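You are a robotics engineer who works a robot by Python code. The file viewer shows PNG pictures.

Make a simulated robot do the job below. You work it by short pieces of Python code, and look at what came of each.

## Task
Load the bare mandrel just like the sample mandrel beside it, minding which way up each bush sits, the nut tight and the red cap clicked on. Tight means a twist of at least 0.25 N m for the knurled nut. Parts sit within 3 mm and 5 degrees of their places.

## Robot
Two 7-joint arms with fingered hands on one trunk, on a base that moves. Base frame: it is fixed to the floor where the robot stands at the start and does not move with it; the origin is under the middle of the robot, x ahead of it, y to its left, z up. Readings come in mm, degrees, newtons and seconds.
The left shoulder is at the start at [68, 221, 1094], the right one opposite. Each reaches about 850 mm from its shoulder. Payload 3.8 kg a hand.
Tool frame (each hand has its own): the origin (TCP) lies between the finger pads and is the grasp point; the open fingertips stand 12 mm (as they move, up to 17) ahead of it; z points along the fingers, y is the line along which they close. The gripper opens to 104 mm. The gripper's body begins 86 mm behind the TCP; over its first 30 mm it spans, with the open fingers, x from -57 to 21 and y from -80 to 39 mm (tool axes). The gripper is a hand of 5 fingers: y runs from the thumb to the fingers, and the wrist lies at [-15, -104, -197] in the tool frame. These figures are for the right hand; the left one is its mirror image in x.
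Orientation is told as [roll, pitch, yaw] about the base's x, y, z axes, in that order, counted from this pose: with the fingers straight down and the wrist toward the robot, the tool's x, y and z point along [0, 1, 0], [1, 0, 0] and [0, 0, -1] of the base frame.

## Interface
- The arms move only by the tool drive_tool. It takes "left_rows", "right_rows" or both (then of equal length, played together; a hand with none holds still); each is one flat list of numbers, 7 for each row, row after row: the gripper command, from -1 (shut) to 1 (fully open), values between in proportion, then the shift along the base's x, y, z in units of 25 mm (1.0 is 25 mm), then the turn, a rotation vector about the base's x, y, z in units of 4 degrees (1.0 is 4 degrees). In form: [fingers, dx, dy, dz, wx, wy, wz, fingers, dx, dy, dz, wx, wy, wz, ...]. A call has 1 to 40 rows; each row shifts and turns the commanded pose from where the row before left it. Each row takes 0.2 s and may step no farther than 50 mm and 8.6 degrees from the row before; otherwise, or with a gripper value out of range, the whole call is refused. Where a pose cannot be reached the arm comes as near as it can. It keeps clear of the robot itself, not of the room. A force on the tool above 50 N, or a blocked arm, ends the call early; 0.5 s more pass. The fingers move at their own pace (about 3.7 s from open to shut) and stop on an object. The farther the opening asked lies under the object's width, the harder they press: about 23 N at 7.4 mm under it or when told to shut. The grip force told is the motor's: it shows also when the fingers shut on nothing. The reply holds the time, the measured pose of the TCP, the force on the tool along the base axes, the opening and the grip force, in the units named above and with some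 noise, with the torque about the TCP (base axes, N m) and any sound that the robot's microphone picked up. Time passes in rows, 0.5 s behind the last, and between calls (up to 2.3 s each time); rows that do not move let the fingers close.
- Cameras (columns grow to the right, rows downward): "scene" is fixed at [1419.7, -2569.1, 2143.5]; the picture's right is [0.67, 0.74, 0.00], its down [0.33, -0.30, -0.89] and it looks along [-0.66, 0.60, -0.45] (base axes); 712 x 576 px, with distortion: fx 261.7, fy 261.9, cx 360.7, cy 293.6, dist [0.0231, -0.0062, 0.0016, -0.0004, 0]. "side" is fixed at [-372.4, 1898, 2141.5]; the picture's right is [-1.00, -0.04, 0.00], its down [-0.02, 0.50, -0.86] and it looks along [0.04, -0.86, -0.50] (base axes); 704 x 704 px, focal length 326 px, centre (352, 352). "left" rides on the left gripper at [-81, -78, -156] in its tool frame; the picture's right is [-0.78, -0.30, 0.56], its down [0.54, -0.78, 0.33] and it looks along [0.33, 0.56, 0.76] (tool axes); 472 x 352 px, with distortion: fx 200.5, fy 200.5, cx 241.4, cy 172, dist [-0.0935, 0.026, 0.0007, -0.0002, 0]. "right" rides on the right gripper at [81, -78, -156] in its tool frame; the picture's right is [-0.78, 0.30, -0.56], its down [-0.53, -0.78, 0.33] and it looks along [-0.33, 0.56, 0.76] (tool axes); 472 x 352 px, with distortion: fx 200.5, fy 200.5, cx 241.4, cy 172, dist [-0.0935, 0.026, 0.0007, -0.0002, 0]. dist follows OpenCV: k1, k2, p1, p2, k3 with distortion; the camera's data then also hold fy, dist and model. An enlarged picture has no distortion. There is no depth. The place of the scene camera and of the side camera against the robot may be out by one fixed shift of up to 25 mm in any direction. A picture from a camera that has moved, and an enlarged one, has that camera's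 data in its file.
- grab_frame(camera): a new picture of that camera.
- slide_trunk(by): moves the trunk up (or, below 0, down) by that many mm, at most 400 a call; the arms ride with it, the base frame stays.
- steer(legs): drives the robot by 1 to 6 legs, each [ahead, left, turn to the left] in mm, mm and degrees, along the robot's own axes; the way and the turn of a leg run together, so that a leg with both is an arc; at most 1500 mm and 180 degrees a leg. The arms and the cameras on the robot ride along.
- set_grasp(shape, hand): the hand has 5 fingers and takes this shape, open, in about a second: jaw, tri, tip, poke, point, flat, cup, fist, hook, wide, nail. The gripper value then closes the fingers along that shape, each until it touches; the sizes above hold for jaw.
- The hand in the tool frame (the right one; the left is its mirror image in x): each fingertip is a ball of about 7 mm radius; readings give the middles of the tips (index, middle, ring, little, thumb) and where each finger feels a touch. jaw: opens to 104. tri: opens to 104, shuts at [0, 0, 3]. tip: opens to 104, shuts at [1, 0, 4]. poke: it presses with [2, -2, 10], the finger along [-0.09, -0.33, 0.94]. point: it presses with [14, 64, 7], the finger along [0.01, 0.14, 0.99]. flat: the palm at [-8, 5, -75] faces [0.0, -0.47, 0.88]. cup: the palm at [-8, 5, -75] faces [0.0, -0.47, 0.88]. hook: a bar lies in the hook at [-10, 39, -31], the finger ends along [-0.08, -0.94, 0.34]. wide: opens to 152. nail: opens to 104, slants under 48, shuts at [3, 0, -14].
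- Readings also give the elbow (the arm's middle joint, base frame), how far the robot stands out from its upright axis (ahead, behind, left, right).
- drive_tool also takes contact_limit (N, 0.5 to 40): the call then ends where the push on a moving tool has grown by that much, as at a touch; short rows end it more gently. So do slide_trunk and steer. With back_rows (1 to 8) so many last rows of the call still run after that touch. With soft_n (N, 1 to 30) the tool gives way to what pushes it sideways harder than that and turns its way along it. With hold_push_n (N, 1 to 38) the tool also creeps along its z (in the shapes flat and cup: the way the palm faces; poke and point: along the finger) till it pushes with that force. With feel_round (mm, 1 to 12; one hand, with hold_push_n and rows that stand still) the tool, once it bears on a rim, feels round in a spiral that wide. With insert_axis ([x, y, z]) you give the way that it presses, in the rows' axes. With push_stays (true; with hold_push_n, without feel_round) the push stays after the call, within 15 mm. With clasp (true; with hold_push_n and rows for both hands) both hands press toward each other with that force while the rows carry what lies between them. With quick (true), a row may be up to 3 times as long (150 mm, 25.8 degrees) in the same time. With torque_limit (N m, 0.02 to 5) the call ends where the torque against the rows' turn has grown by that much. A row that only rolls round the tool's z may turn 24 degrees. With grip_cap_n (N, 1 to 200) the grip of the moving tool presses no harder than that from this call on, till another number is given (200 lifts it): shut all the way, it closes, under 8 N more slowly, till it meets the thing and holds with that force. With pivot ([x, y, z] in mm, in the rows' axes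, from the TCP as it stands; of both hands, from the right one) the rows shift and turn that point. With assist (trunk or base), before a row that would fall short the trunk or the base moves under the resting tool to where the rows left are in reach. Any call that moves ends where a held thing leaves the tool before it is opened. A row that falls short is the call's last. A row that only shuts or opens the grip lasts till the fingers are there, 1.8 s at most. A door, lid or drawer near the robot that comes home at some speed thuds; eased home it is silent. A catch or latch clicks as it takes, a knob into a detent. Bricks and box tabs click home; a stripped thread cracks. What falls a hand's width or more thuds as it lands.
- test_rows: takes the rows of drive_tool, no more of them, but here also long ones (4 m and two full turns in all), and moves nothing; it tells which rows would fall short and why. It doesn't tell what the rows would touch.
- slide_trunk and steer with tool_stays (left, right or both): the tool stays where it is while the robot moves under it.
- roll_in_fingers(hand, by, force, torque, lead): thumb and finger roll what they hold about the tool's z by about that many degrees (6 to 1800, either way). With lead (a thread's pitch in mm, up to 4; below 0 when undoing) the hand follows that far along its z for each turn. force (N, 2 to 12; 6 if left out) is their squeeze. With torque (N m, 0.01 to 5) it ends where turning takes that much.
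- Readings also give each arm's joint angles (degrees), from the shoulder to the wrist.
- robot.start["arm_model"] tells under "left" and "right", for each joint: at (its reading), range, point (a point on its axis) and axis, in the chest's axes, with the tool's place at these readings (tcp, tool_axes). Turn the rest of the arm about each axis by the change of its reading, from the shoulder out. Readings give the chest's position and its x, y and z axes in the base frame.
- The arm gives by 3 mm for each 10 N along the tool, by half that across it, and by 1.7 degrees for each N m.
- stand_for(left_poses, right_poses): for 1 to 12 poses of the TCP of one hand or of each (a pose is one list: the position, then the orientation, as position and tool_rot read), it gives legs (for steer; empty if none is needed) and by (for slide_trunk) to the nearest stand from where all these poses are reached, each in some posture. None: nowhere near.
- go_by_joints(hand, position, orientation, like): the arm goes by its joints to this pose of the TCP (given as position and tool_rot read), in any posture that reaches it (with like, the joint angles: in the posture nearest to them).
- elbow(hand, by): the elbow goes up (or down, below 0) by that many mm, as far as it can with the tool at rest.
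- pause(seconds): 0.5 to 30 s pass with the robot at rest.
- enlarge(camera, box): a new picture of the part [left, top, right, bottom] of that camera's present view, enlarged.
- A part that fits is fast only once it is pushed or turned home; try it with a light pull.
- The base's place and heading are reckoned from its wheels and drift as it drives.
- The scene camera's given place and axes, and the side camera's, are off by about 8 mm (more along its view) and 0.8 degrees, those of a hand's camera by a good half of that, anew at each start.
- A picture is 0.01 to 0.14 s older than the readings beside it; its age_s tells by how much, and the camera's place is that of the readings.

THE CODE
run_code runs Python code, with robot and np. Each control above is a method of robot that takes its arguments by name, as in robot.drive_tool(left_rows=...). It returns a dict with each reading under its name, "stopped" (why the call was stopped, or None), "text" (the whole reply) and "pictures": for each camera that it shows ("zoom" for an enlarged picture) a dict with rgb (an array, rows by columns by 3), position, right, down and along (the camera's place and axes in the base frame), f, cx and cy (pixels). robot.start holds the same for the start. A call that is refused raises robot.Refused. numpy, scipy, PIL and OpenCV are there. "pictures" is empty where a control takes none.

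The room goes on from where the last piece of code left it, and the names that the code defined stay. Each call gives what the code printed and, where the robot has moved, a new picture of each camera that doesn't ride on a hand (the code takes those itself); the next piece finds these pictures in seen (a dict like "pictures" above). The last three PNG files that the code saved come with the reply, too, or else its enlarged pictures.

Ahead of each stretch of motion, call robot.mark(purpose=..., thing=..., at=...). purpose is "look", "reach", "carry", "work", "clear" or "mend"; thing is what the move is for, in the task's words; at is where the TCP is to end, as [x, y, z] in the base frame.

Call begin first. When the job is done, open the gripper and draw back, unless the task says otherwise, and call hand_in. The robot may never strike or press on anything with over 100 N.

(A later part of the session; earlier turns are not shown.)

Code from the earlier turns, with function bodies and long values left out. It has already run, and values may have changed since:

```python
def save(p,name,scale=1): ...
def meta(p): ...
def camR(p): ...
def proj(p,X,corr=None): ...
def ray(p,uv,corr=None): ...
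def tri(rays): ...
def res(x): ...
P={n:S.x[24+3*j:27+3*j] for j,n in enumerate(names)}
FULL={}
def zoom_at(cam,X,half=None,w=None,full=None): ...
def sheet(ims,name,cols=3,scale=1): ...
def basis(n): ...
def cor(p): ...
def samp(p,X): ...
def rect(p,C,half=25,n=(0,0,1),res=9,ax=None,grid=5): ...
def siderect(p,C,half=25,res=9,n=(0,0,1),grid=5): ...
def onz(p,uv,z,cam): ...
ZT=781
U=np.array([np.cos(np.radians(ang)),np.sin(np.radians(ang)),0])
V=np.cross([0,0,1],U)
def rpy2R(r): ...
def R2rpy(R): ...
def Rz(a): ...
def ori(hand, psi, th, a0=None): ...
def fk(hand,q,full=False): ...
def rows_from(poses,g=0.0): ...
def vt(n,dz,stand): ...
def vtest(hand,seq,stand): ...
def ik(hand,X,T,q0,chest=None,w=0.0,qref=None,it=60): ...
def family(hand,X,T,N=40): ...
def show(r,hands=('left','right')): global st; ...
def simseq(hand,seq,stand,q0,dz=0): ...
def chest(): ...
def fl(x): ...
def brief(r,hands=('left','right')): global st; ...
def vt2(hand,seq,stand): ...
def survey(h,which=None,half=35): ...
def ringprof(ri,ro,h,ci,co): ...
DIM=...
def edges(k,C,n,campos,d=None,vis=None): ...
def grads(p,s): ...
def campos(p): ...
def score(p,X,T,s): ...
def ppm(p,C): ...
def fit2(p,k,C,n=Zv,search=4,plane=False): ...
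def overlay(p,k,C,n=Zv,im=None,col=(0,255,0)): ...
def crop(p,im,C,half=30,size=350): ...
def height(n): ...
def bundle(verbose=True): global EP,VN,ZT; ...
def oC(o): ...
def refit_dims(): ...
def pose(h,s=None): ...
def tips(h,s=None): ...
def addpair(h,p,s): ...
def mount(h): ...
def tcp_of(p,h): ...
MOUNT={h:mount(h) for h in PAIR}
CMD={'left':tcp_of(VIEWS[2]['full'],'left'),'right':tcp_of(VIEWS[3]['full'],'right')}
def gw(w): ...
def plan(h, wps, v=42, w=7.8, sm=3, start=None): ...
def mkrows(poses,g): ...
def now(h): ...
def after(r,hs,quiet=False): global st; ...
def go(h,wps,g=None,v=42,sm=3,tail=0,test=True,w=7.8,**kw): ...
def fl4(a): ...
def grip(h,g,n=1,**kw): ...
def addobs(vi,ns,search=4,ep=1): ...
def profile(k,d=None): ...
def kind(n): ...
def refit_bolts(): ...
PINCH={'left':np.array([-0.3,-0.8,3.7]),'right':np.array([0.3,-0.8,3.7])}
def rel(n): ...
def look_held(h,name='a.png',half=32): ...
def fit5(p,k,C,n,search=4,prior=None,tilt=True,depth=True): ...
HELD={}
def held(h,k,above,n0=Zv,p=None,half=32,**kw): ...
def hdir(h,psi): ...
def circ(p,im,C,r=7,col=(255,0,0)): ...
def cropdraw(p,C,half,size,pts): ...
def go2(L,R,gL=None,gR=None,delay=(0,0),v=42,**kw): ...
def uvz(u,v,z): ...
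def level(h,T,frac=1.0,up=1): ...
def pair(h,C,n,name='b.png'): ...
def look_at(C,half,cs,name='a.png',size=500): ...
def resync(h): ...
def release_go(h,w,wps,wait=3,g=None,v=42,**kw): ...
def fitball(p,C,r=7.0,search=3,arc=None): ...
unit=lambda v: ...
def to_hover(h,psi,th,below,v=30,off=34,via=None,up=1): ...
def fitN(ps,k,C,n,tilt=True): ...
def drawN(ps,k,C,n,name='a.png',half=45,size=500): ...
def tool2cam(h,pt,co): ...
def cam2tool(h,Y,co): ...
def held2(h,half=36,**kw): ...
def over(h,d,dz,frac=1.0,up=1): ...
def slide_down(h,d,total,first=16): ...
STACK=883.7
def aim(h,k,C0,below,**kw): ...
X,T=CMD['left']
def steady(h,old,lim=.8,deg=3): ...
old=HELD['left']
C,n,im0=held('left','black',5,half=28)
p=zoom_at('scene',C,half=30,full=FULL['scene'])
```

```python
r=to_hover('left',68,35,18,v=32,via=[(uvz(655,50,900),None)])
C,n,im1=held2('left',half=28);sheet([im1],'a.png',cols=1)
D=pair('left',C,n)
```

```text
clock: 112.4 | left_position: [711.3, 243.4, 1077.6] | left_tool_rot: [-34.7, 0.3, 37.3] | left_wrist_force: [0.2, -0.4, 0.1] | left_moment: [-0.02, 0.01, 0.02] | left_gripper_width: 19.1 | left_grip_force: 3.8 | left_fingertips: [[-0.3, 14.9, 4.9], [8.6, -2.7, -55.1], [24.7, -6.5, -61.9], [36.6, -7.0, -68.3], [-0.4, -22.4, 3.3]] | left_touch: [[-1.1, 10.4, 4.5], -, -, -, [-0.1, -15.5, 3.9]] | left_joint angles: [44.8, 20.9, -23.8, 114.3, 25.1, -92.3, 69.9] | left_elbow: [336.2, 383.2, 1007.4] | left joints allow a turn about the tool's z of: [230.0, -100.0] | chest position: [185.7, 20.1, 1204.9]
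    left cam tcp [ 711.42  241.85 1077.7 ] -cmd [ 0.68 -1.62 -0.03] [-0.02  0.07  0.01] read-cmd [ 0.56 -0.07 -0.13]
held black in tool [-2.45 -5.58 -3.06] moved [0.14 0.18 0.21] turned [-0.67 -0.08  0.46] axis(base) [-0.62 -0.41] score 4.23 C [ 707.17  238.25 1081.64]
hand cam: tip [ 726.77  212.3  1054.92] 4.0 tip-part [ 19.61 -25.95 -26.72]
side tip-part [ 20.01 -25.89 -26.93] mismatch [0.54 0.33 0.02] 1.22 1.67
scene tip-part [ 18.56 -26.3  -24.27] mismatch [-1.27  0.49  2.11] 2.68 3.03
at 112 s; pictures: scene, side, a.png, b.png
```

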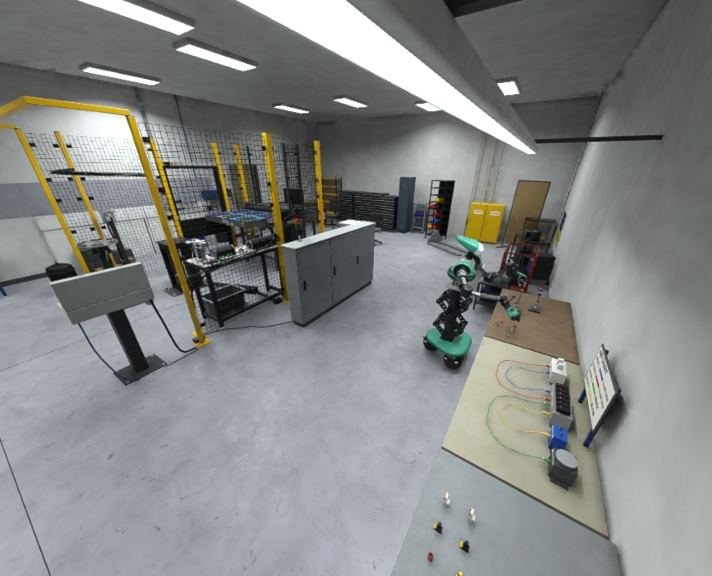

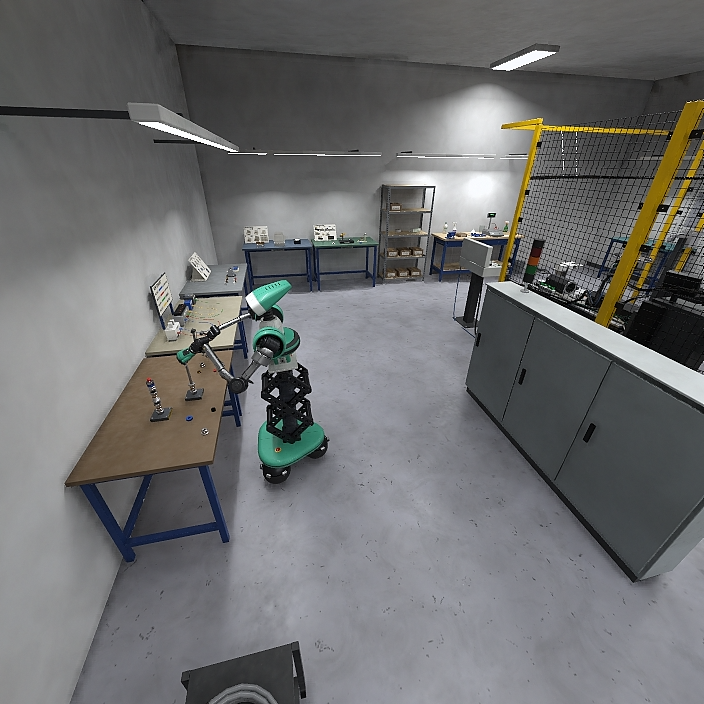

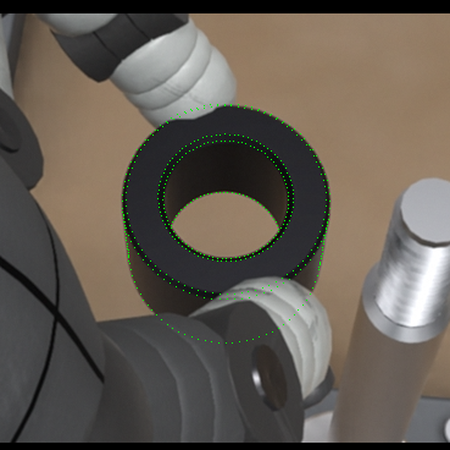

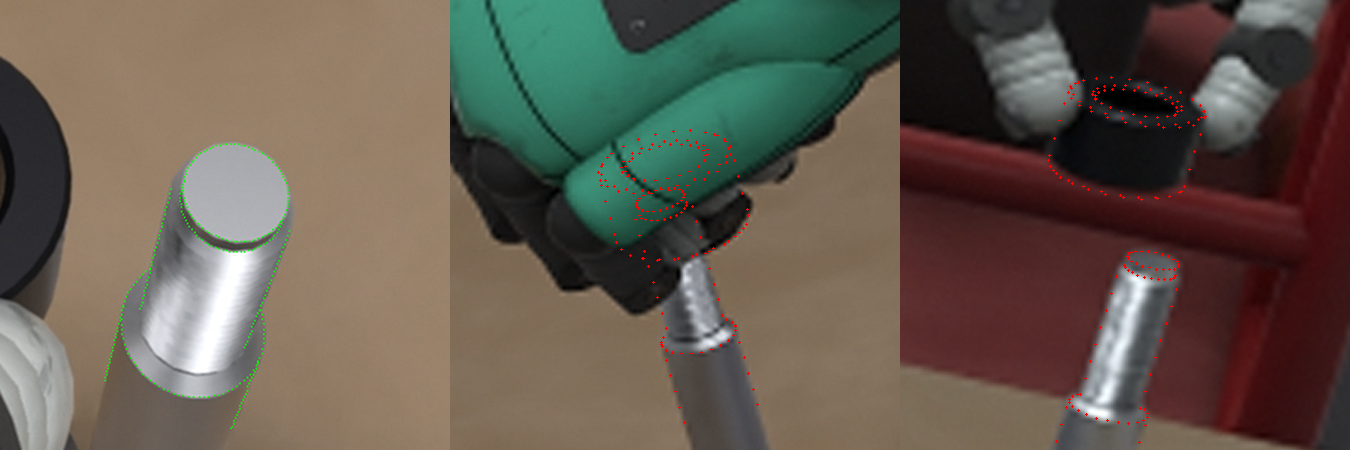

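```python
def thread(h,d,down,T2=None):
    X,T=CMD[h];d=np.r_[d[:2],0]
    return go(h,[(X+d,T2,16),(X+d+[0,0,-down],None,5)],sm=2)
r=thread('left',[18.8,-26.1],34)
C,n,im1=held2('left',half=28)
D=pair('left',C,n)
```

```text
clock: 114.9 | left_position: [730.0, 216.4, 1044.9] | left_tool_rot: [-34.8, 0.3, 37.3] | left_wrist_force: [0.1, -0.3, -0.6] | left_moment: [0.01, -0.01, 0.01] | left_gripper_width: 19.1 | left_grip_force: 4.3 | left_fingertips: [[-0.3, 14.9, 4.9], [8.6, -2.7, -55.1], [24.7, -6.5, -61.9], [36.6, -7.0, -68.3], [-0.4, -22.4, 3.3]] | left_touch: [[-0.8, 10.7, 4.6], -, -, -, [0.3, -15.3, 3.1]] | left_joint angles: [43.9, 18.8, -28.9, 110.4, 21.0, -87.3, 72.2] | left_elbow: [340.4, 371.2, 998.0] | left joints allow a turn about the tool's z of: [220.0, -100.0] | chest position: [185.9, 20.0, 1204.7]
    left cam tcp [ 731.28  216.99 1045.26] -cmd [ 1.73 -0.38  1.53] [ 0.07  0.06 -0.01] read-cmd [ 0.46 -0.97  1.17]
held black in tool [-2.69 -5.78 -3.46] moved [-0.24 -0.19 -0.4 ] turned [ 0.46  0.06 -0.32] axis(base) [-0.15 -0.21] score 3.86 C [ 726.85  213.3  1049.66]
hand cam: tip [ 727.47  213.39 1054.92] 4.05 tip-part [0.63 0.09 5.26]
side tip-part [0.76 0.14 5.58] mismatch [0.42 0.04 0.37] 1.16 1.38
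scene tip-part [-0.89 -0.47  7.22] mismatch [-2.27 -0.01  1.37] 2.15 2.35
at 115 s; pictures: scene, side, b.png
```

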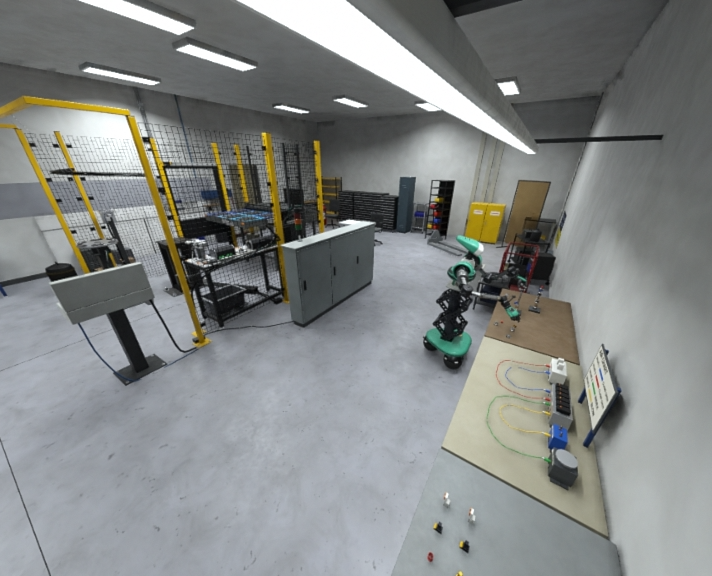

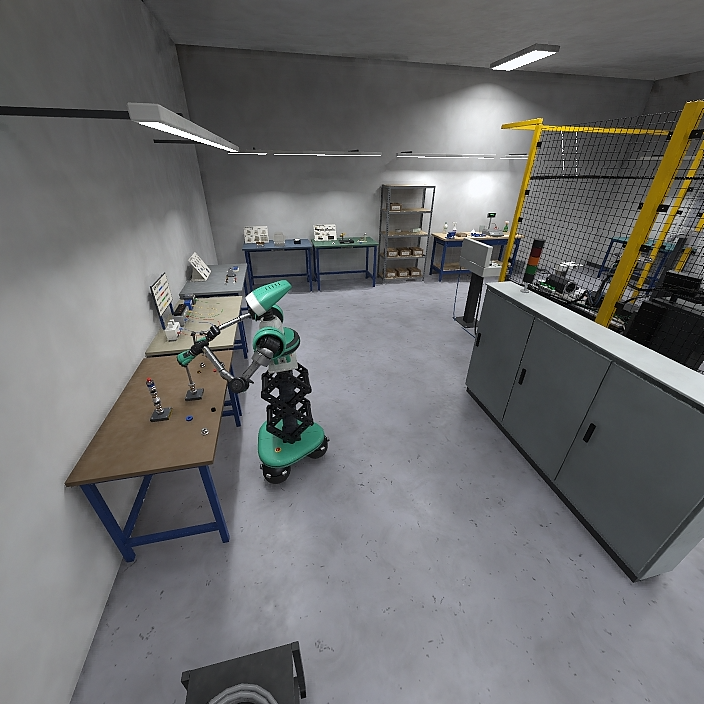

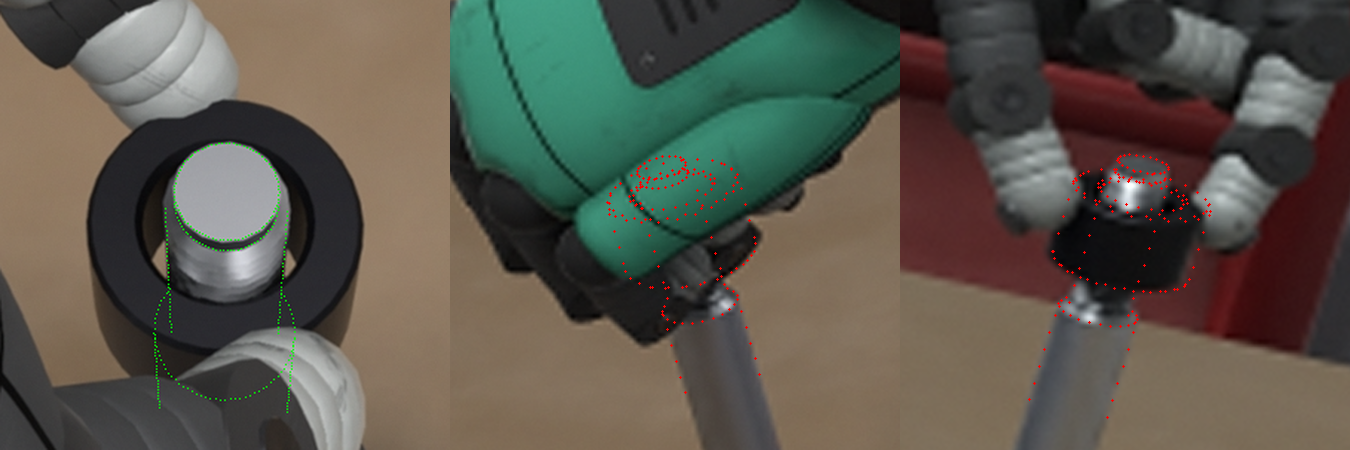

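```python
r=slide_down('left',[-.5,-.3],145,first=20)
C,n,im1=held2('left',half=28)
ps=look_at(C-[0,0,20],50,['left','side','scene'])
X,T=CMD['left'];hd=hdir('left',68)
for pg,pp in ((150,85),(165,85),(140,90)):
    Tg=ori('left',pg,-80);G=P['b5']-[0,0,9.5]-Tg@PINCH['left']
    seq=[(X,T),(X-45*hd,T),(uvz(660,200,890),ori('left',85,0)),(G+[0,0,40]-20*Tg[:,2],Tg),(G,Tg),(G+[0,0,90],Tg),(uvz(660,250,1010),ori('left',(pg+pp)/2,10)),(P['top']+[0,0,20]+50*V,ori('left',pp,100)),(P['top']+[0,0,20],ori('left',pp,100)),(P['top']-[0,0,106],ori('left',pp,100))]
    print(robot.test_rows(left_rows=rows_from(seq))['text'].split('\n')[0])
```

```text
clock: 117.2 | left_position: [729.0, 216.1, 1024.6] | left_tool_rot: [-34.8, 0.3, 37.3] | left_wrist_force: [1.7, 0.5, -0.1] | left_moment: [0.01, -0.02, -0.01] | left_gripper_width: 18.7 | left_grip_force: 4.1 | left_fingertips: [[-0.3, 14.9, 4.9], [8.6, -2.7, -55.1], [24.7, -6.5, -61.9], [36.6, -7.0, -68.3], [-0.4, -22.4, 3.3]] | left_touch: [[-0.9, 11.1, 5.0], -, -, -, [-0.2, -16.2, 3.3]] | left_joint angles: [41.1, 19.4, -29.3, 110.6, 19.8, -84.6, 72.4] | left_elbow: [326.0, 372.5, 987.9] | left joints allow a turn about the tool's z of: [220.0, -110.0] | chest position: [186.0, 20.0, 1204.7]
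    left cam tcp [ 728.84  216.86 1022.34] -cmd [-0.21 -0.21 -1.39] [ 0.1   0.01 -0.02] read-cmd [-0.04 -0.97  0.87]
clock: 120.2 | left_position: [729.2, 215.6, 899.1] | left_tool_rot: [-34.8, 0.2, 37.3] | left_wrist_force: [2.9, -0.1, 0.2] | left_moment: [0.0, -0.02, -0.01] | left_gripper_width: 18.4 | left_grip_force: 4.2 | left_fingertips: [[-0.6, 16.6, 5.1], [8.6, -2.7, -55.1], [24.7, -6.5, -61.9], [36.6, -7.0, -68.3], [-0.2, -20.1, 2.6]] | left_touch: [[-0.3, 11.0, 5.0], -, -, -, [0.1, -15.5, 3.5]] | left_joint angles: [28.8, 21.3, -33.0, 104.4, 12.9, -66.6, 73.6] | left_elbow: [274.0, 367.0, 958.1] | left joints allow a turn about the tool's z of: [50.0, -80.0] | chest position: [187.7, 19.4, 1203.6]
    left cam tcp [729.09 215.21 899.  ] -cmd [ 0.04 -1.86  0.27] [0.04 0.02 0.01] read-cmd [ 0.16 -1.47  0.37]
held black in tool [-3.02 -4.95 -3.73] moved [-0.33  0.83 -0.27] turned [-0.35 -0.67  0.25] axis(base) [-0.94  0.1 ] score 3.11 C [725.38 211.94 903.8 ]
every row is in reach
every row is in reach
every row is in reach
at 120 s; pictures: scene, side, a.png
```

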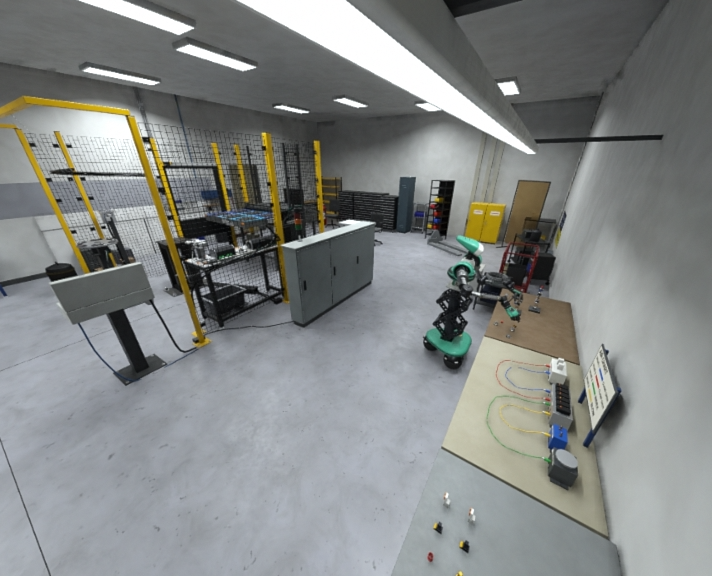

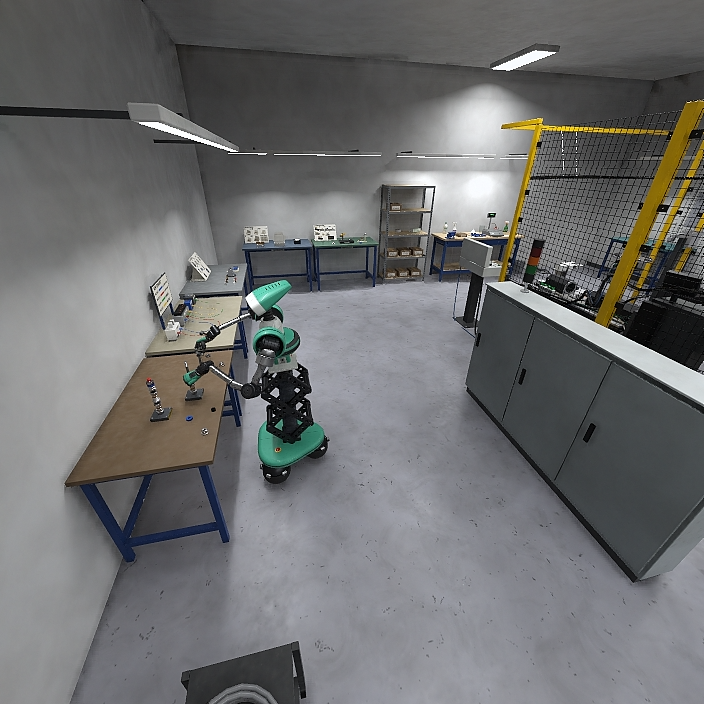

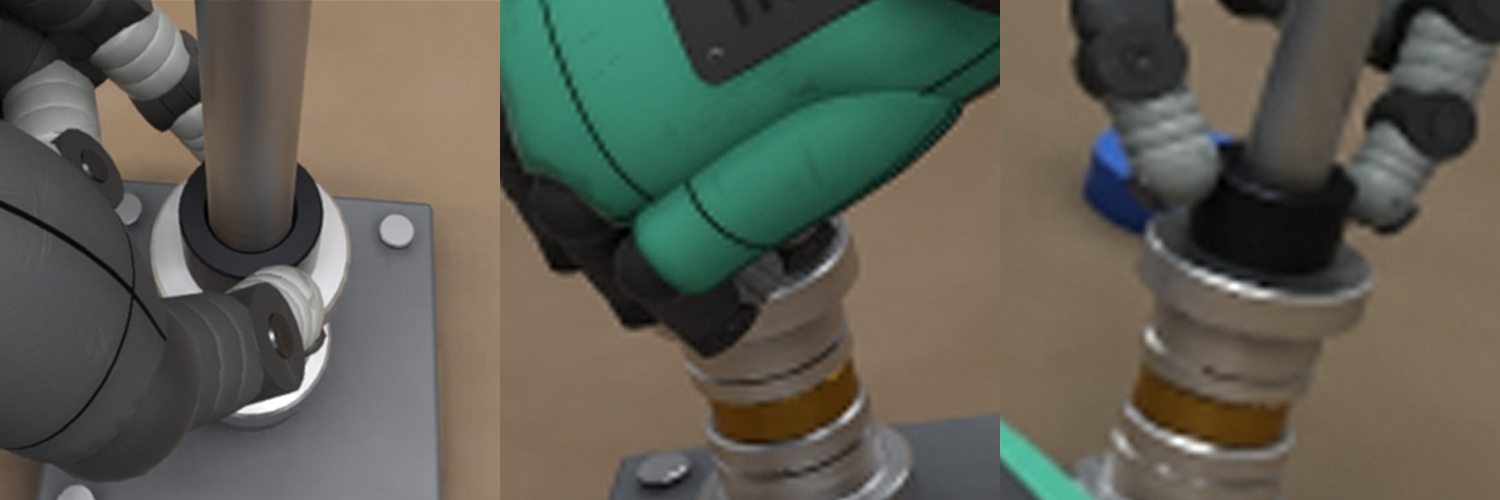

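```python
STACK=901.7
LEFTON=['nut','b1','b2','brB','cap','kB','blue','b5']
def spheres(h,w=50):
    s=1 if h=='right' else -1;y=w/2+8
    S=[(0,y,3,9),(0,-y,3,9),(2,y+10,-15,10),(0,-y-10,-18,11),(6,y+16,-35,11),(0,-y-10,-50,14),(11,42,-68,13),(-10,42,-24,11),(-27,40,-30,11),(-44,38,-40,11),(-10,14,-30,10),(-27,10,-38,10),(-42,10,-46,10),(-46,35,-72,13),(8,0,-92,14),(-44,0,-92,14),(3,-38,-85,18),(-15,-60,-138,46),(-15,-104,-197,55),(88,-88,-170,33)]
    S=np.array(S,float);S[:,0]*=s;return S
def clearance(h,poses,w=50,skip=()):
    S=spheres(h,w);out={}
    for X,T in poses:
        Q=X+S[:,:3]@T.T;rr=S[:,3]
        c={'table':np.hypot(np.maximum(569-Q@U,0),np.maximum(Q[:,2]-ZT,0))-rr}
        for n,R_ in [('top',8),('scap',20)]+[(n,20) for n in LEFTON if n not in skip]:
            c[n]=np.hypot(np.maximum(np.linalg.norm(Q[:,:2]-P[n][:2],axis=1)-R_,0),np.maximum(Q[:,2]-P[n][2],0))-rr
        for n in c:
            if n not in out or c[n].min()<out[n][0]: out[n]=(round(float(c[n].min())),int(c[n].argmin()))
    return {n:v for n,v in out.items() if v[0]<45}
X,T=CMD['left'];hd=hdir('left',68)
Tg=ori('left',155,-80);G=P['b5']-[0,0,9.5]-Tg@PINCH['left']
wps=[(X-42*hd+[0,0,5],None,16),(uvz(660,200,890),ori('left',88,0)),(G+[0,0,22]-38*Tg[:,2],Tg)]
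cl=clearance('left',plan('left',wps));print(cl);assert min(v[0] for v in cl.values())>5
robot.mark(purpose='clear',thing='black spacer',at=fl(wps[-1][0]))
r=release_go('left',50,wps,wait=4)
resync('right');T=ori('right',55,33);G=P['b2']-[0,0,7.5]-T@PINCH['right']
print(clearance('right',plan('right',[(G,T)]),skip=['b2']))
robot.mark(purpose='reach',thing='third bush',at=fl(G))
r=go('right',[(G+[0,0,26],T)],v=25,g=gw(51))
d=aim('right','bush',P['b2'],7.5)
```

```text
{'table': (36, 6), 'top': (12, 1), 'b5': (23, 1)}
clock: 127.3 | left_position: [482.2, 523.2, 833.1] | left_tool_rot: [80.1, -0.1, -49.7] | left_wrist_force: [0.4, 0.9, 0.4] | left_moment: [0.02, -0.01, 0.01] | left_gripper_width: 49.7 | left_grip_force: 0.1 | left_fingertips: [[-0.2, 31.8, 3.6], [8.8, -3.4, -47.4], [24.0, -6.9, -54.7], [35.8, -7.9, -62.3], [0.2, -32.6, 2.9]] | left_joint angles: [-19.3, 86.9, -38.5, 108.8, -91.5, -52.4, 77.0] | left_elbow: [103.2, 526.2, 1161.6] | left joints allow a turn about the tool's z of: [70.0, -150.0] | chest position: [185.7, 19.8, 1205.3]
    left cam tcp [482.4  523.   833.72] -cmd [ 0.43 -0.17  2.72] [ 0.16 -0.29 -0.16] read-cmd [0.23 0.04 2.1 ]
{'table': (9, 0), 'nut': (40, 13)}
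clock: 128.7 | right_position: [836.5, -151.5, 832.3] | right_tool_rot: [33.0, -0.2, -19.6] | right_wrist_force: [-0.7, 0.1, 0.0] | right_moment: [0.02, 0.01, -0.01] | right_gripper_width: 49.5 | right_grip_force: 0.1 | right_fingertips: [[0.5, 32.1, 4.4], [-7.8, -3.5, -47.4], [-25.1, -8.0, -54.3], [-35.6, -9.1, -61.8], [0.1, -34.1, 3.5]] | right_joint angles: [47.0, 66.5, -65.6, 93.2, 33.4, -31.0, 96.9] | right_elbow: [445.6, -409.6, 1106.6] | right joints allow a turn about the tool's z of: [130.0, -110.0] | chest position: [185.6, 19.9, 1205.3]
    right cam tcp [ 836.21 -152.    831.56] -cmd [ 1.3  -0.61  1.55] [-0.22 -0.21 -0.07] read-cmd [ 1.6  -0.11  2.29]
part [ 835.06 -149.04  810.79] vs map [ 0.64 -0.76 -0.5 ] score 3.57 move [ -0.67  -0.15 -28.03]
at 129 s; pictures: scene, side, b.png
```

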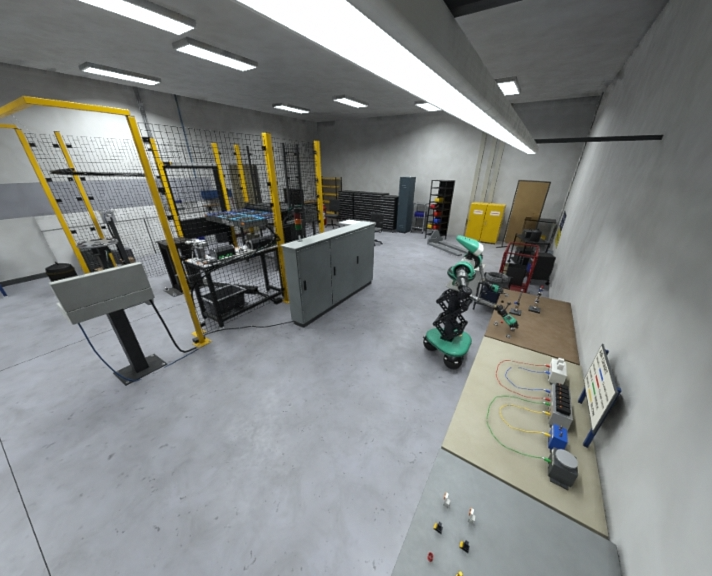

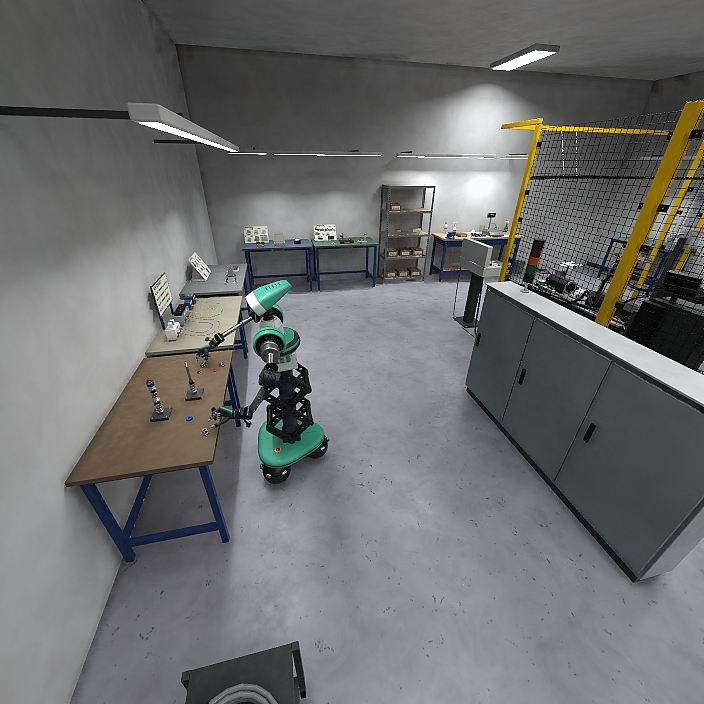

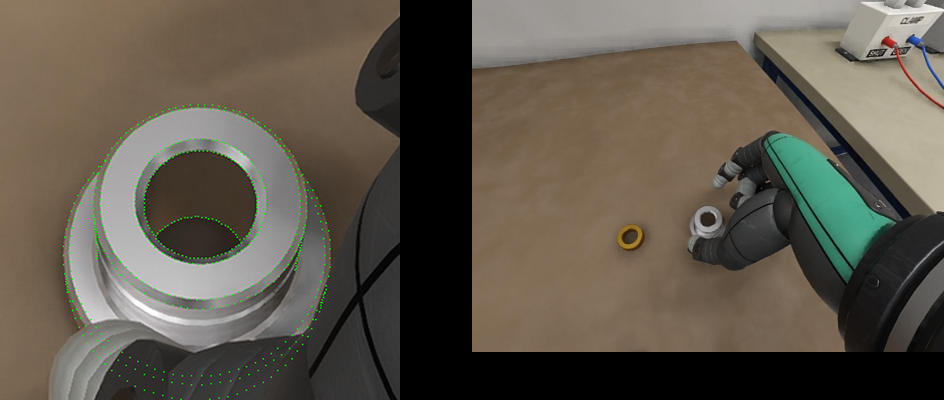

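```python
X,T=CMD['right'];LEFTON.remove('b2')
r=go('right',[(X+d,None)],v=14,sm=2)
r=grip('right',-1,grip_cap_n=5.5)
C,n,im0=held('right','bush',7.5);Xc,Tc,f=now('right');e=Xc+Tc@PINCH['right']-C;print('pinch-part',e,e@hdir('right',55))
assert abs(e@hdir('right',55))<1.8
X,T=CMD['right']
robot.mark(purpose='carry',thing='third bush, flange down',at=fl(np.r_[P['top'][:2],STACK+23]))
r=go('right',[(X+[0,0,7],None)],v=4,sm=1.5)
C,n,im1=held2('right');sheet([im0,im1],'b.png',cols=2)
ps=look_at(C-[0,0,10],40,['right','side','scene'])
```

```text
clock: 130.0 | right_position: [834.6, -149.2, 803.1] | right_tool_rot: [33.0, -0.2, -19.6] | right_wrist_force: [-0.1, -0.5, -0.9] | right_moment: [0.02, -0.02, 0.02] | right_gripper_width: 49.5 | right_grip_force: 0.0 | right_fingertips: [[0.5, 32.1, 4.4], [-7.8, -3.5, -47.4], [-25.1, -8.0, -54.3], [-35.6, -9.1, -61.8], [0.1, -34.1, 3.5]] | right_joint angles: [44.2, 63.6, -65.3, 89.4, 29.5, -28.5, 98.7] | right_elbow: [446.8, -399.9, 1091.9] | right joints allow a turn about the tool's z of: [130.0, -100.0] | chest position: [185.5, 19.8, 1205.3]
    right cam tcp [ 835.81 -150.96  803.27] -cmd [1.58 0.58 1.29] [-0.23 -0.21 -0.09] read-cmd [0.37 2.35 1.12]
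clock: 131.7 | right_position: [834.7, -149.3, 802.9] | right_tool_rot: [32.9, -0.1, -19.7] | right_wrist_force: [-0.2, -0.1, -0.1] | right_mean force: [0.17, -0.26, 0.09] | right_moment: [-0.02, -0.01, 0.01] | right_gripper_width: 23.1 | right_grip_force: 3.1 | right_fingertips: [[-0.3, 17.0, 3.6], [-7.7, -3.6, -52.4], [-26.0, -7.4, -60.1], [-35.9, -7.9, -66.3], [-0.3, -22.6, 3.2]] | right_touch: [[-1.5, 13.0, 4.1], -, -, -, [-0.8, -17.1, 2.2]] | right_joint angles: [44.2, 63.5, -65.3, 89.4, 29.5, -28.6, 98.8] | right_elbow: [446.8, -399.9, 1091.9] | right joints allow a turn about the tool's z of: [130.0, -100.0] | chest position: [185.6, 19.9, 1205.3]
    right cam tcp [ 835.86 -151.03  803.05] -cmd [1.62 0.52 1.08] [-0.27 -0.19 -0.12] read-cmd [0.47 2.25 0.92]
held bush top centre in tool [ 5.59 -3.97 -6.76] axis(base) deg [0.2  0.04] score 3.58 C [ 832.43 -148.69  811.74]
pinch-part [ 2.95  0.78 -8.93] 1.7259933987229181
clock: 132.6 | right_position: [835.6, -150.3, 808.1] | right_tool_rot: [32.9, -0.3, -19.9] | right_wrist_force: [-0.2, -0.1, 0.0] | right_moment: [-0.01, 0.01, 0.04] | right_gripper_width: 23.1 | right_grip_force: 3.1 | right_fingertips: [[0.9, 16.8, 4.5], [-8.5, -3.9, -54.1], [-25.2, -6.6, -61.0], [-36.8, -7.2, -66.5], [-0.3, -22.6, 3.2]] | right_touch: [[-1.3, 13.0, 4.5], -, -, -, [-1.6, -16.8, 2.1]] | right_joint angles: [44.5, 64.2, -65.1, 90.3, 30.1, -29.1, 98.4] | right_elbow: [446.2, -399.8, 1092.6] | right joints allow a turn about the tool's z of: [130.0, -100.0] | chest position: [185.7, 19.8, 1205.3]
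    right cam tcp [ 834.26 -152.61  808.23] -cmd [ 0.03 -1.06 -0.74] [-0.39 -0.16 -0.14] read-cmd [ 1.37  1.25 -0.88]
held bush in tool [ 5.71 -3.89 -6.5 ] moved [0.12 0.08 0.25] turned [0.17 0.45 0.12] axis(base) [ 0.27 -0.35] score 3.78 C [ 830.99 -150.05  816.77]
at 133 s; pictures: scene, side, b.png, a.png
```

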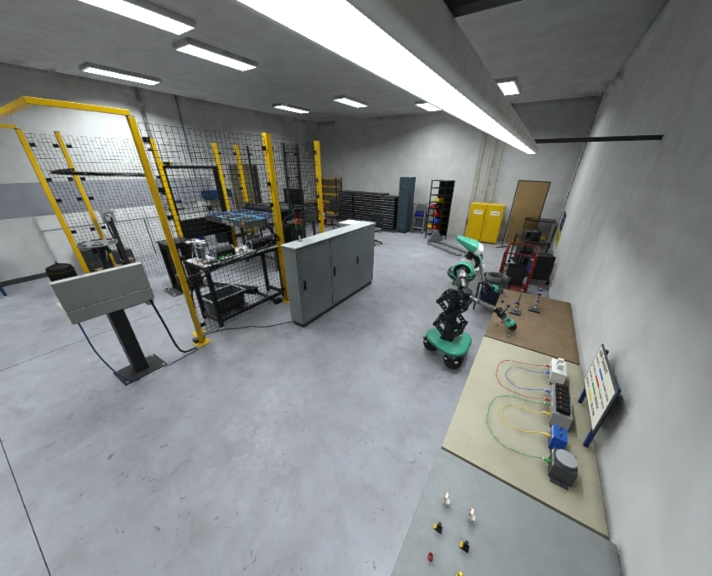

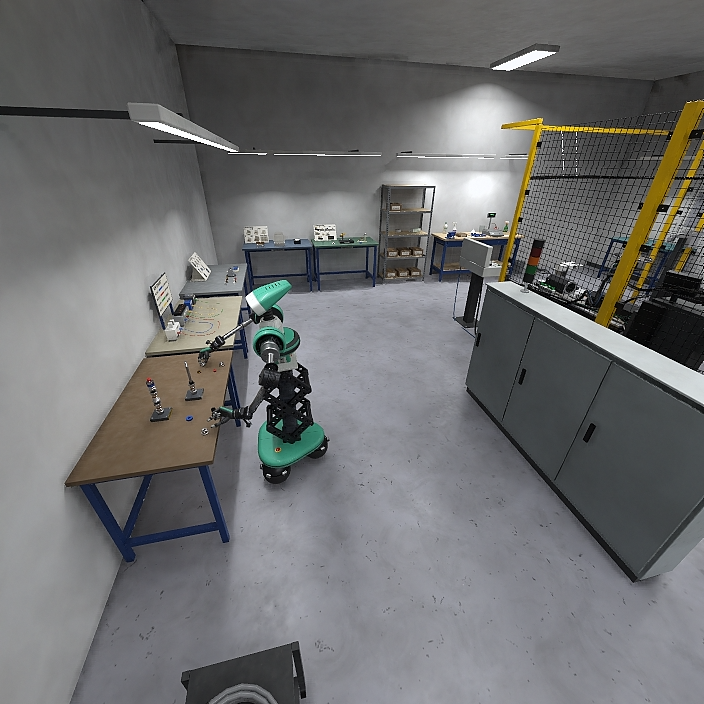

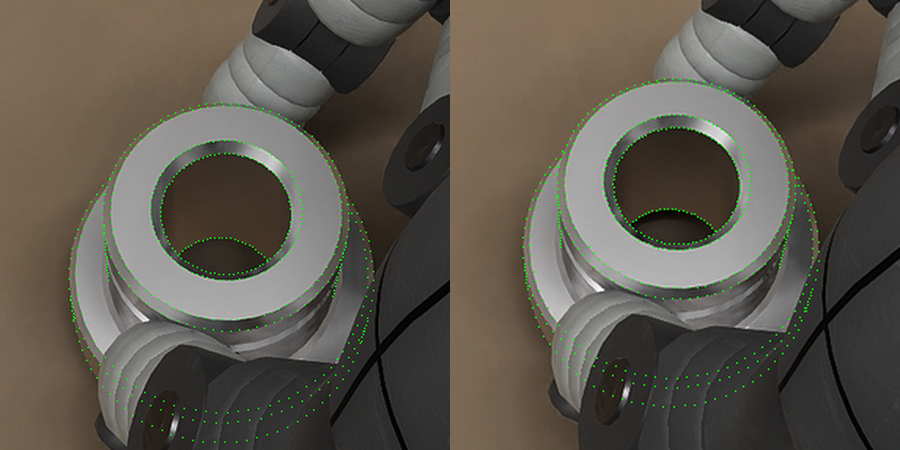

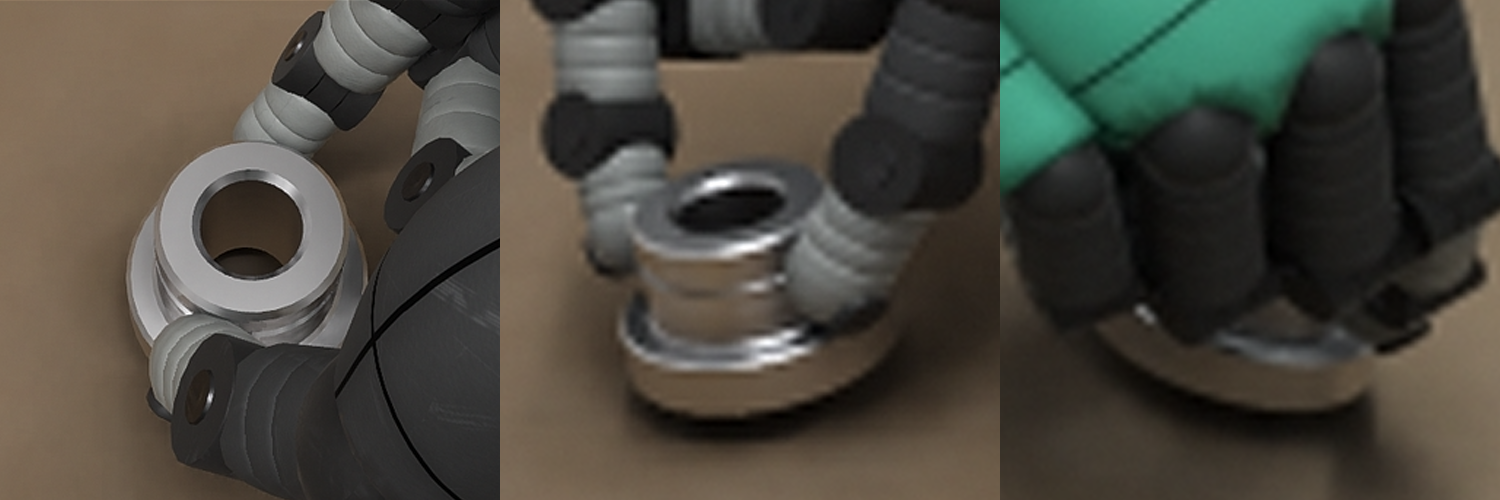

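```python
old=HELD['right'];C,n,im1=held2('right');steady('right',old,.3,1.5)
X,T=CMD['right']
r=to_hover('right',72,33,28,v=28,off=38,via=[(X+15*V+[0,0,35],None,18)])
C,n,im1=held2('right');sheet([im1],'a.png',cols=1)
D=pair('right',C,n)
```

```text
held bush in tool [ 5.71 -3.89 -6.47] moved [-0.    0.    0.03] turned [-0.   -0.11 -0.  ] axis(base) [ 0.3  -0.24] score 3.73 C [ 831.   -150.04  816.75]
clock: 136.8 | right_position: [730.6, 173.6, 1083.2] | right_tool_rot: [32.3, -0.5, -2.7] | right_wrist_force: [-0.5, 0.2, -1.4] | right_moment: [-0.02, 0.01, 0.03] | right_gripper_width: 22.5 | right_grip_force: 5.7 | right_fingertips: [[0.3, 17.3, 4.1], [-8.5, -1.4, -56.9], [-24.9, -5.0, -63.6], [-35.9, -5.8, -69.9], [-0.3, -22.6, 3.2]] | right_touch: [[-1.3, 11.8, 3.6], -, -, -, [-1.0, -17.5, 2.2]] | right_joint angles: [76.7, 31.1, -63.0, 106.7, 42.4, -79.0, 94.8] | right_elbow: [560.6, -244.1, 1132.4] | right joints allow a turn about the tool's z of: [110.0, -220.0] | chest position: [185.3, 19.4, 1204.7]
    right cam tcp [ 729.09  172.6  1083.37] -cmd [ 0.01 -0.66 -0.06] [-0.35  0.05 -0.11] read-cmd [ 1.51  0.34 -0.23]
held bush in tool [ 5.5  -4.28 -6.87] moved [-0.21 -0.39 -0.4 ] turned [-0.08  0.25 -0.05] axis(base) [-0.05  0.1 ] score 2.91 C [ 724.77  173.8  1092.07]
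hand cam: tip [ 727.12  212.1  1054.92] 4.18 tip-part [  2.35  38.3  -37.15]
side tip-part [  1.67  38.22 -35.9 ] mismatch [-0.36 -0.73  0.84] 3.43 2.83
scene tip-part [  1.95  38.19 -36.03] mismatch [-0.42  0.29  1.01] 1.87 2.68
at 137 s; pictures: scene, side, a.png, b.png
```

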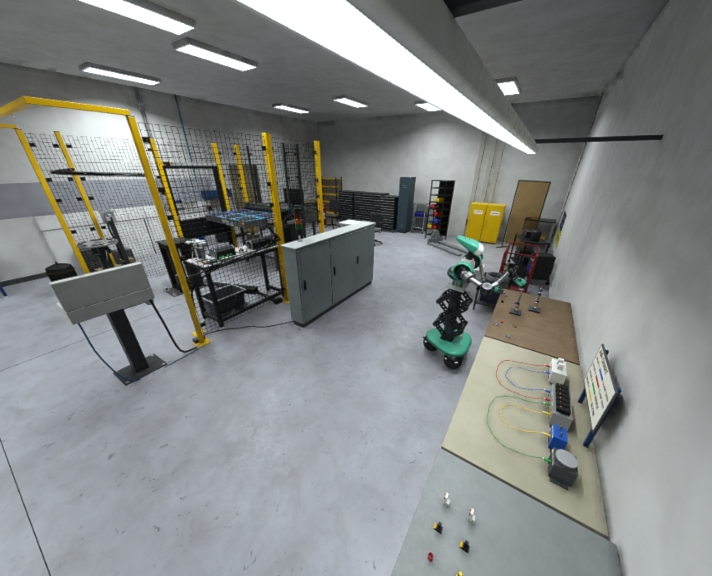

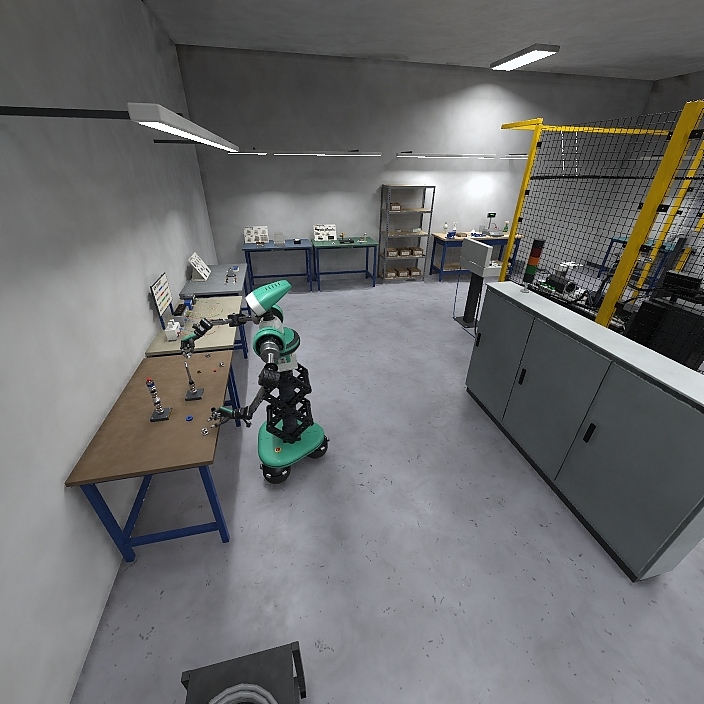

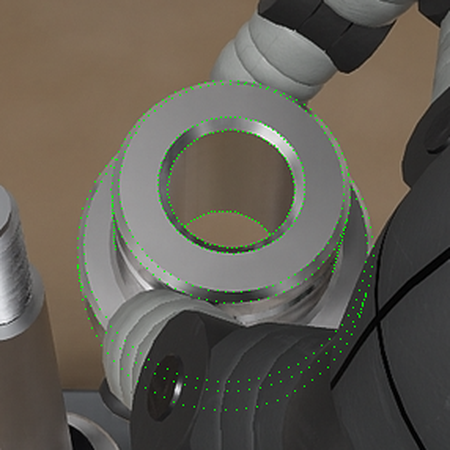

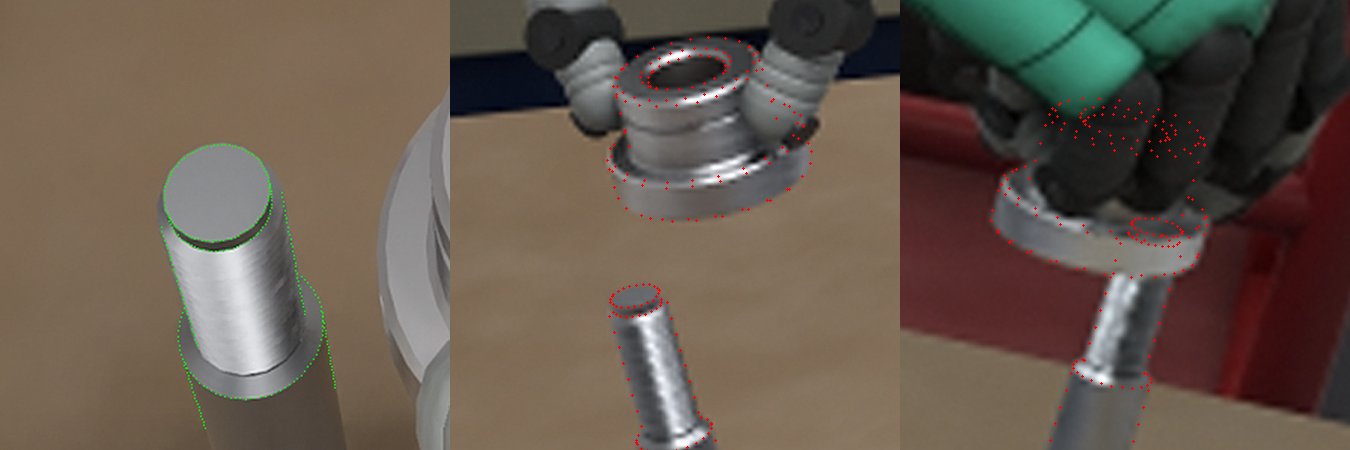

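```python
r=thread('right',D[1],38)
C,n,im1=held2('right')
D=pair('right',C,n)
assert np.linalg.norm(D[1][:2])<2.1 and np.linalg.norm(D[1]-D[0])<2.5
tot=P['top'][2]-D[1][2]-(STACK+28)-0.7;print(tot)
r=slide_down('right',D[1],tot)
C,n,im1=held2('right')
ps=look_at(C-[0,0,30],55,['right','side','scene'])
```

```text
clock: 139.7 | right_position: [731.0, 212.4, 1046.1] | right_tool_rot: [32.3, -0.5, -2.7] | right_wrist_force: [0.5, -0.4, -0.8] | right_moment: [-0.01, 0.04, -0.01] | right_gripper_width: 22.7 | right_grip_force: 5.9 | right_fingertips: [[0.3, 17.3, 4.1], [-8.6, -2.0, -57.7], [-24.9, -5.0, -63.6], [-35.9, -5.8, -69.9], [-0.3, -22.6, 3.2]] | right_touch: [[-1.6, 11.5, 4.5], -, -, -, [-1.3, -18.5, 2.0]] | right_joint angles: [74.9, 25.0, -67.3, 100.9, 36.7, -75.7, 97.5] | right_elbow: [558.0, -213.7, 1117.4] | right joints allow a turn about the tool's z of: [130.0, -60.0] | chest position: [185.5, 19.5, 1206.3]
    right cam tcp [ 731.31  212.59 1046.3 ] -cmd [0.56 1.11 0.87] [-0.19 -0.02 -0.1 ] read-cmd [0.24 0.92 0.67]
held bush in tool [ 5.17 -4.47 -6.84] moved [-0.33 -0.19  0.03] turned [-0.63 -0.28 -0.4 ] axis(base) [-0.86  0.26] score 2.92 C [ 726.78  213.51 1054.79]
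hand cam: tip [ 725.88  212.93 1054.92] 1.83 tip-part [-0.9  -0.58  0.13]
side tip-part [ 0.09 -0.28 -0.  ] mismatch [1.61 0.79 0.39] 2.83 2.06
scene tip-part [-0.31 -0.1   2.75] mismatch [1.9  1.68 3.1 ] 1.91 1.61
124.52330125254666
clock: 141.2 | right_position: [731.0, 212.6, 1029.9] | right_tool_rot: [32.3, -0.5, -2.7] | right_wrist_force: [0.7, -0.8, -1.4] | right_moment: [0.04, 0.0, 0.02] | right_gripper_width: 22.7 | right_grip_force: 5.7 | right_fingertips: [[0.3, 17.3, 4.1], [-8.6, -2.0, -57.7], [-24.9, -5.0, -63.6], [-35.9, -5.8, -69.9], [-0.3, -22.6, 3.2]] | right_touch: [[-1.2, 12.2, 4.1], -, -, -, [-3.0, -18.2, 2.1]] | right_joint angles: [73.3, 25.3, -68.0, 100.7, 35.2, -74.3, 97.8] | right_elbow: [561.5, -214.7, 1111.0] | right joints allow a turn about the tool's z of: [130.0, -60.0] | chest position: [185.5, 19.6, 1206.3]
    right cam tcp [ 730.37  211.63 1029.38] -cmd [-0.48  0.44 -0.06] [-0.28  0.13 -0.17] read-cmd [0.15 1.41 0.47]
clock: 143.8 | right_position: [730.1, 212.2, 921.6] | right_tool_rot: [32.3, -0.6, -2.7] | right_wrist_force: [0.6, 0.8, 0.2] | right_moment: [-0.02, 0.02, 0.02] | right_gripper_width: 22.6 | right_grip_force: 5.5 | right_fingertips: [[0.6, 18.1, 5.2], [-8.6, -2.0, -57.7], [-24.9, -5.0, -63.6], [-35.9, -5.8, -69.9], [1.3, -22.7, 3.2]] | right_touch: [[-1.1, 12.9, 4.3], -, -, -, [-1.9, -17.0, 1.1]] | right_joint angles: [64.7, 25.7, -74.7, 96.4, 24.7, -63.5, 102.6] | right_elbow: [539.8, -221.7, 1067.0] | right joints allow a turn about the tool's z of: [130.0, -160.0] | chest position: [185.5, 19.5, 1206.2]
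    right cam tcp [730.67 212.4  921.78] -cmd [-0.18  1.21  0.87] [-0.23  0.06 -0.14] read-cmd [-0.75  1.01  0.69]
held bush in tool [ 5.29 -3.13 -6.82] moved [0.12 1.33 0.02] turned [1.49 1.07 0.95] axis(base) [ 0.94 -0.85] score 2.46 C [727.49 213.39 930.34]
at 144 s; pictures: scene, side, b.png, a.png
```

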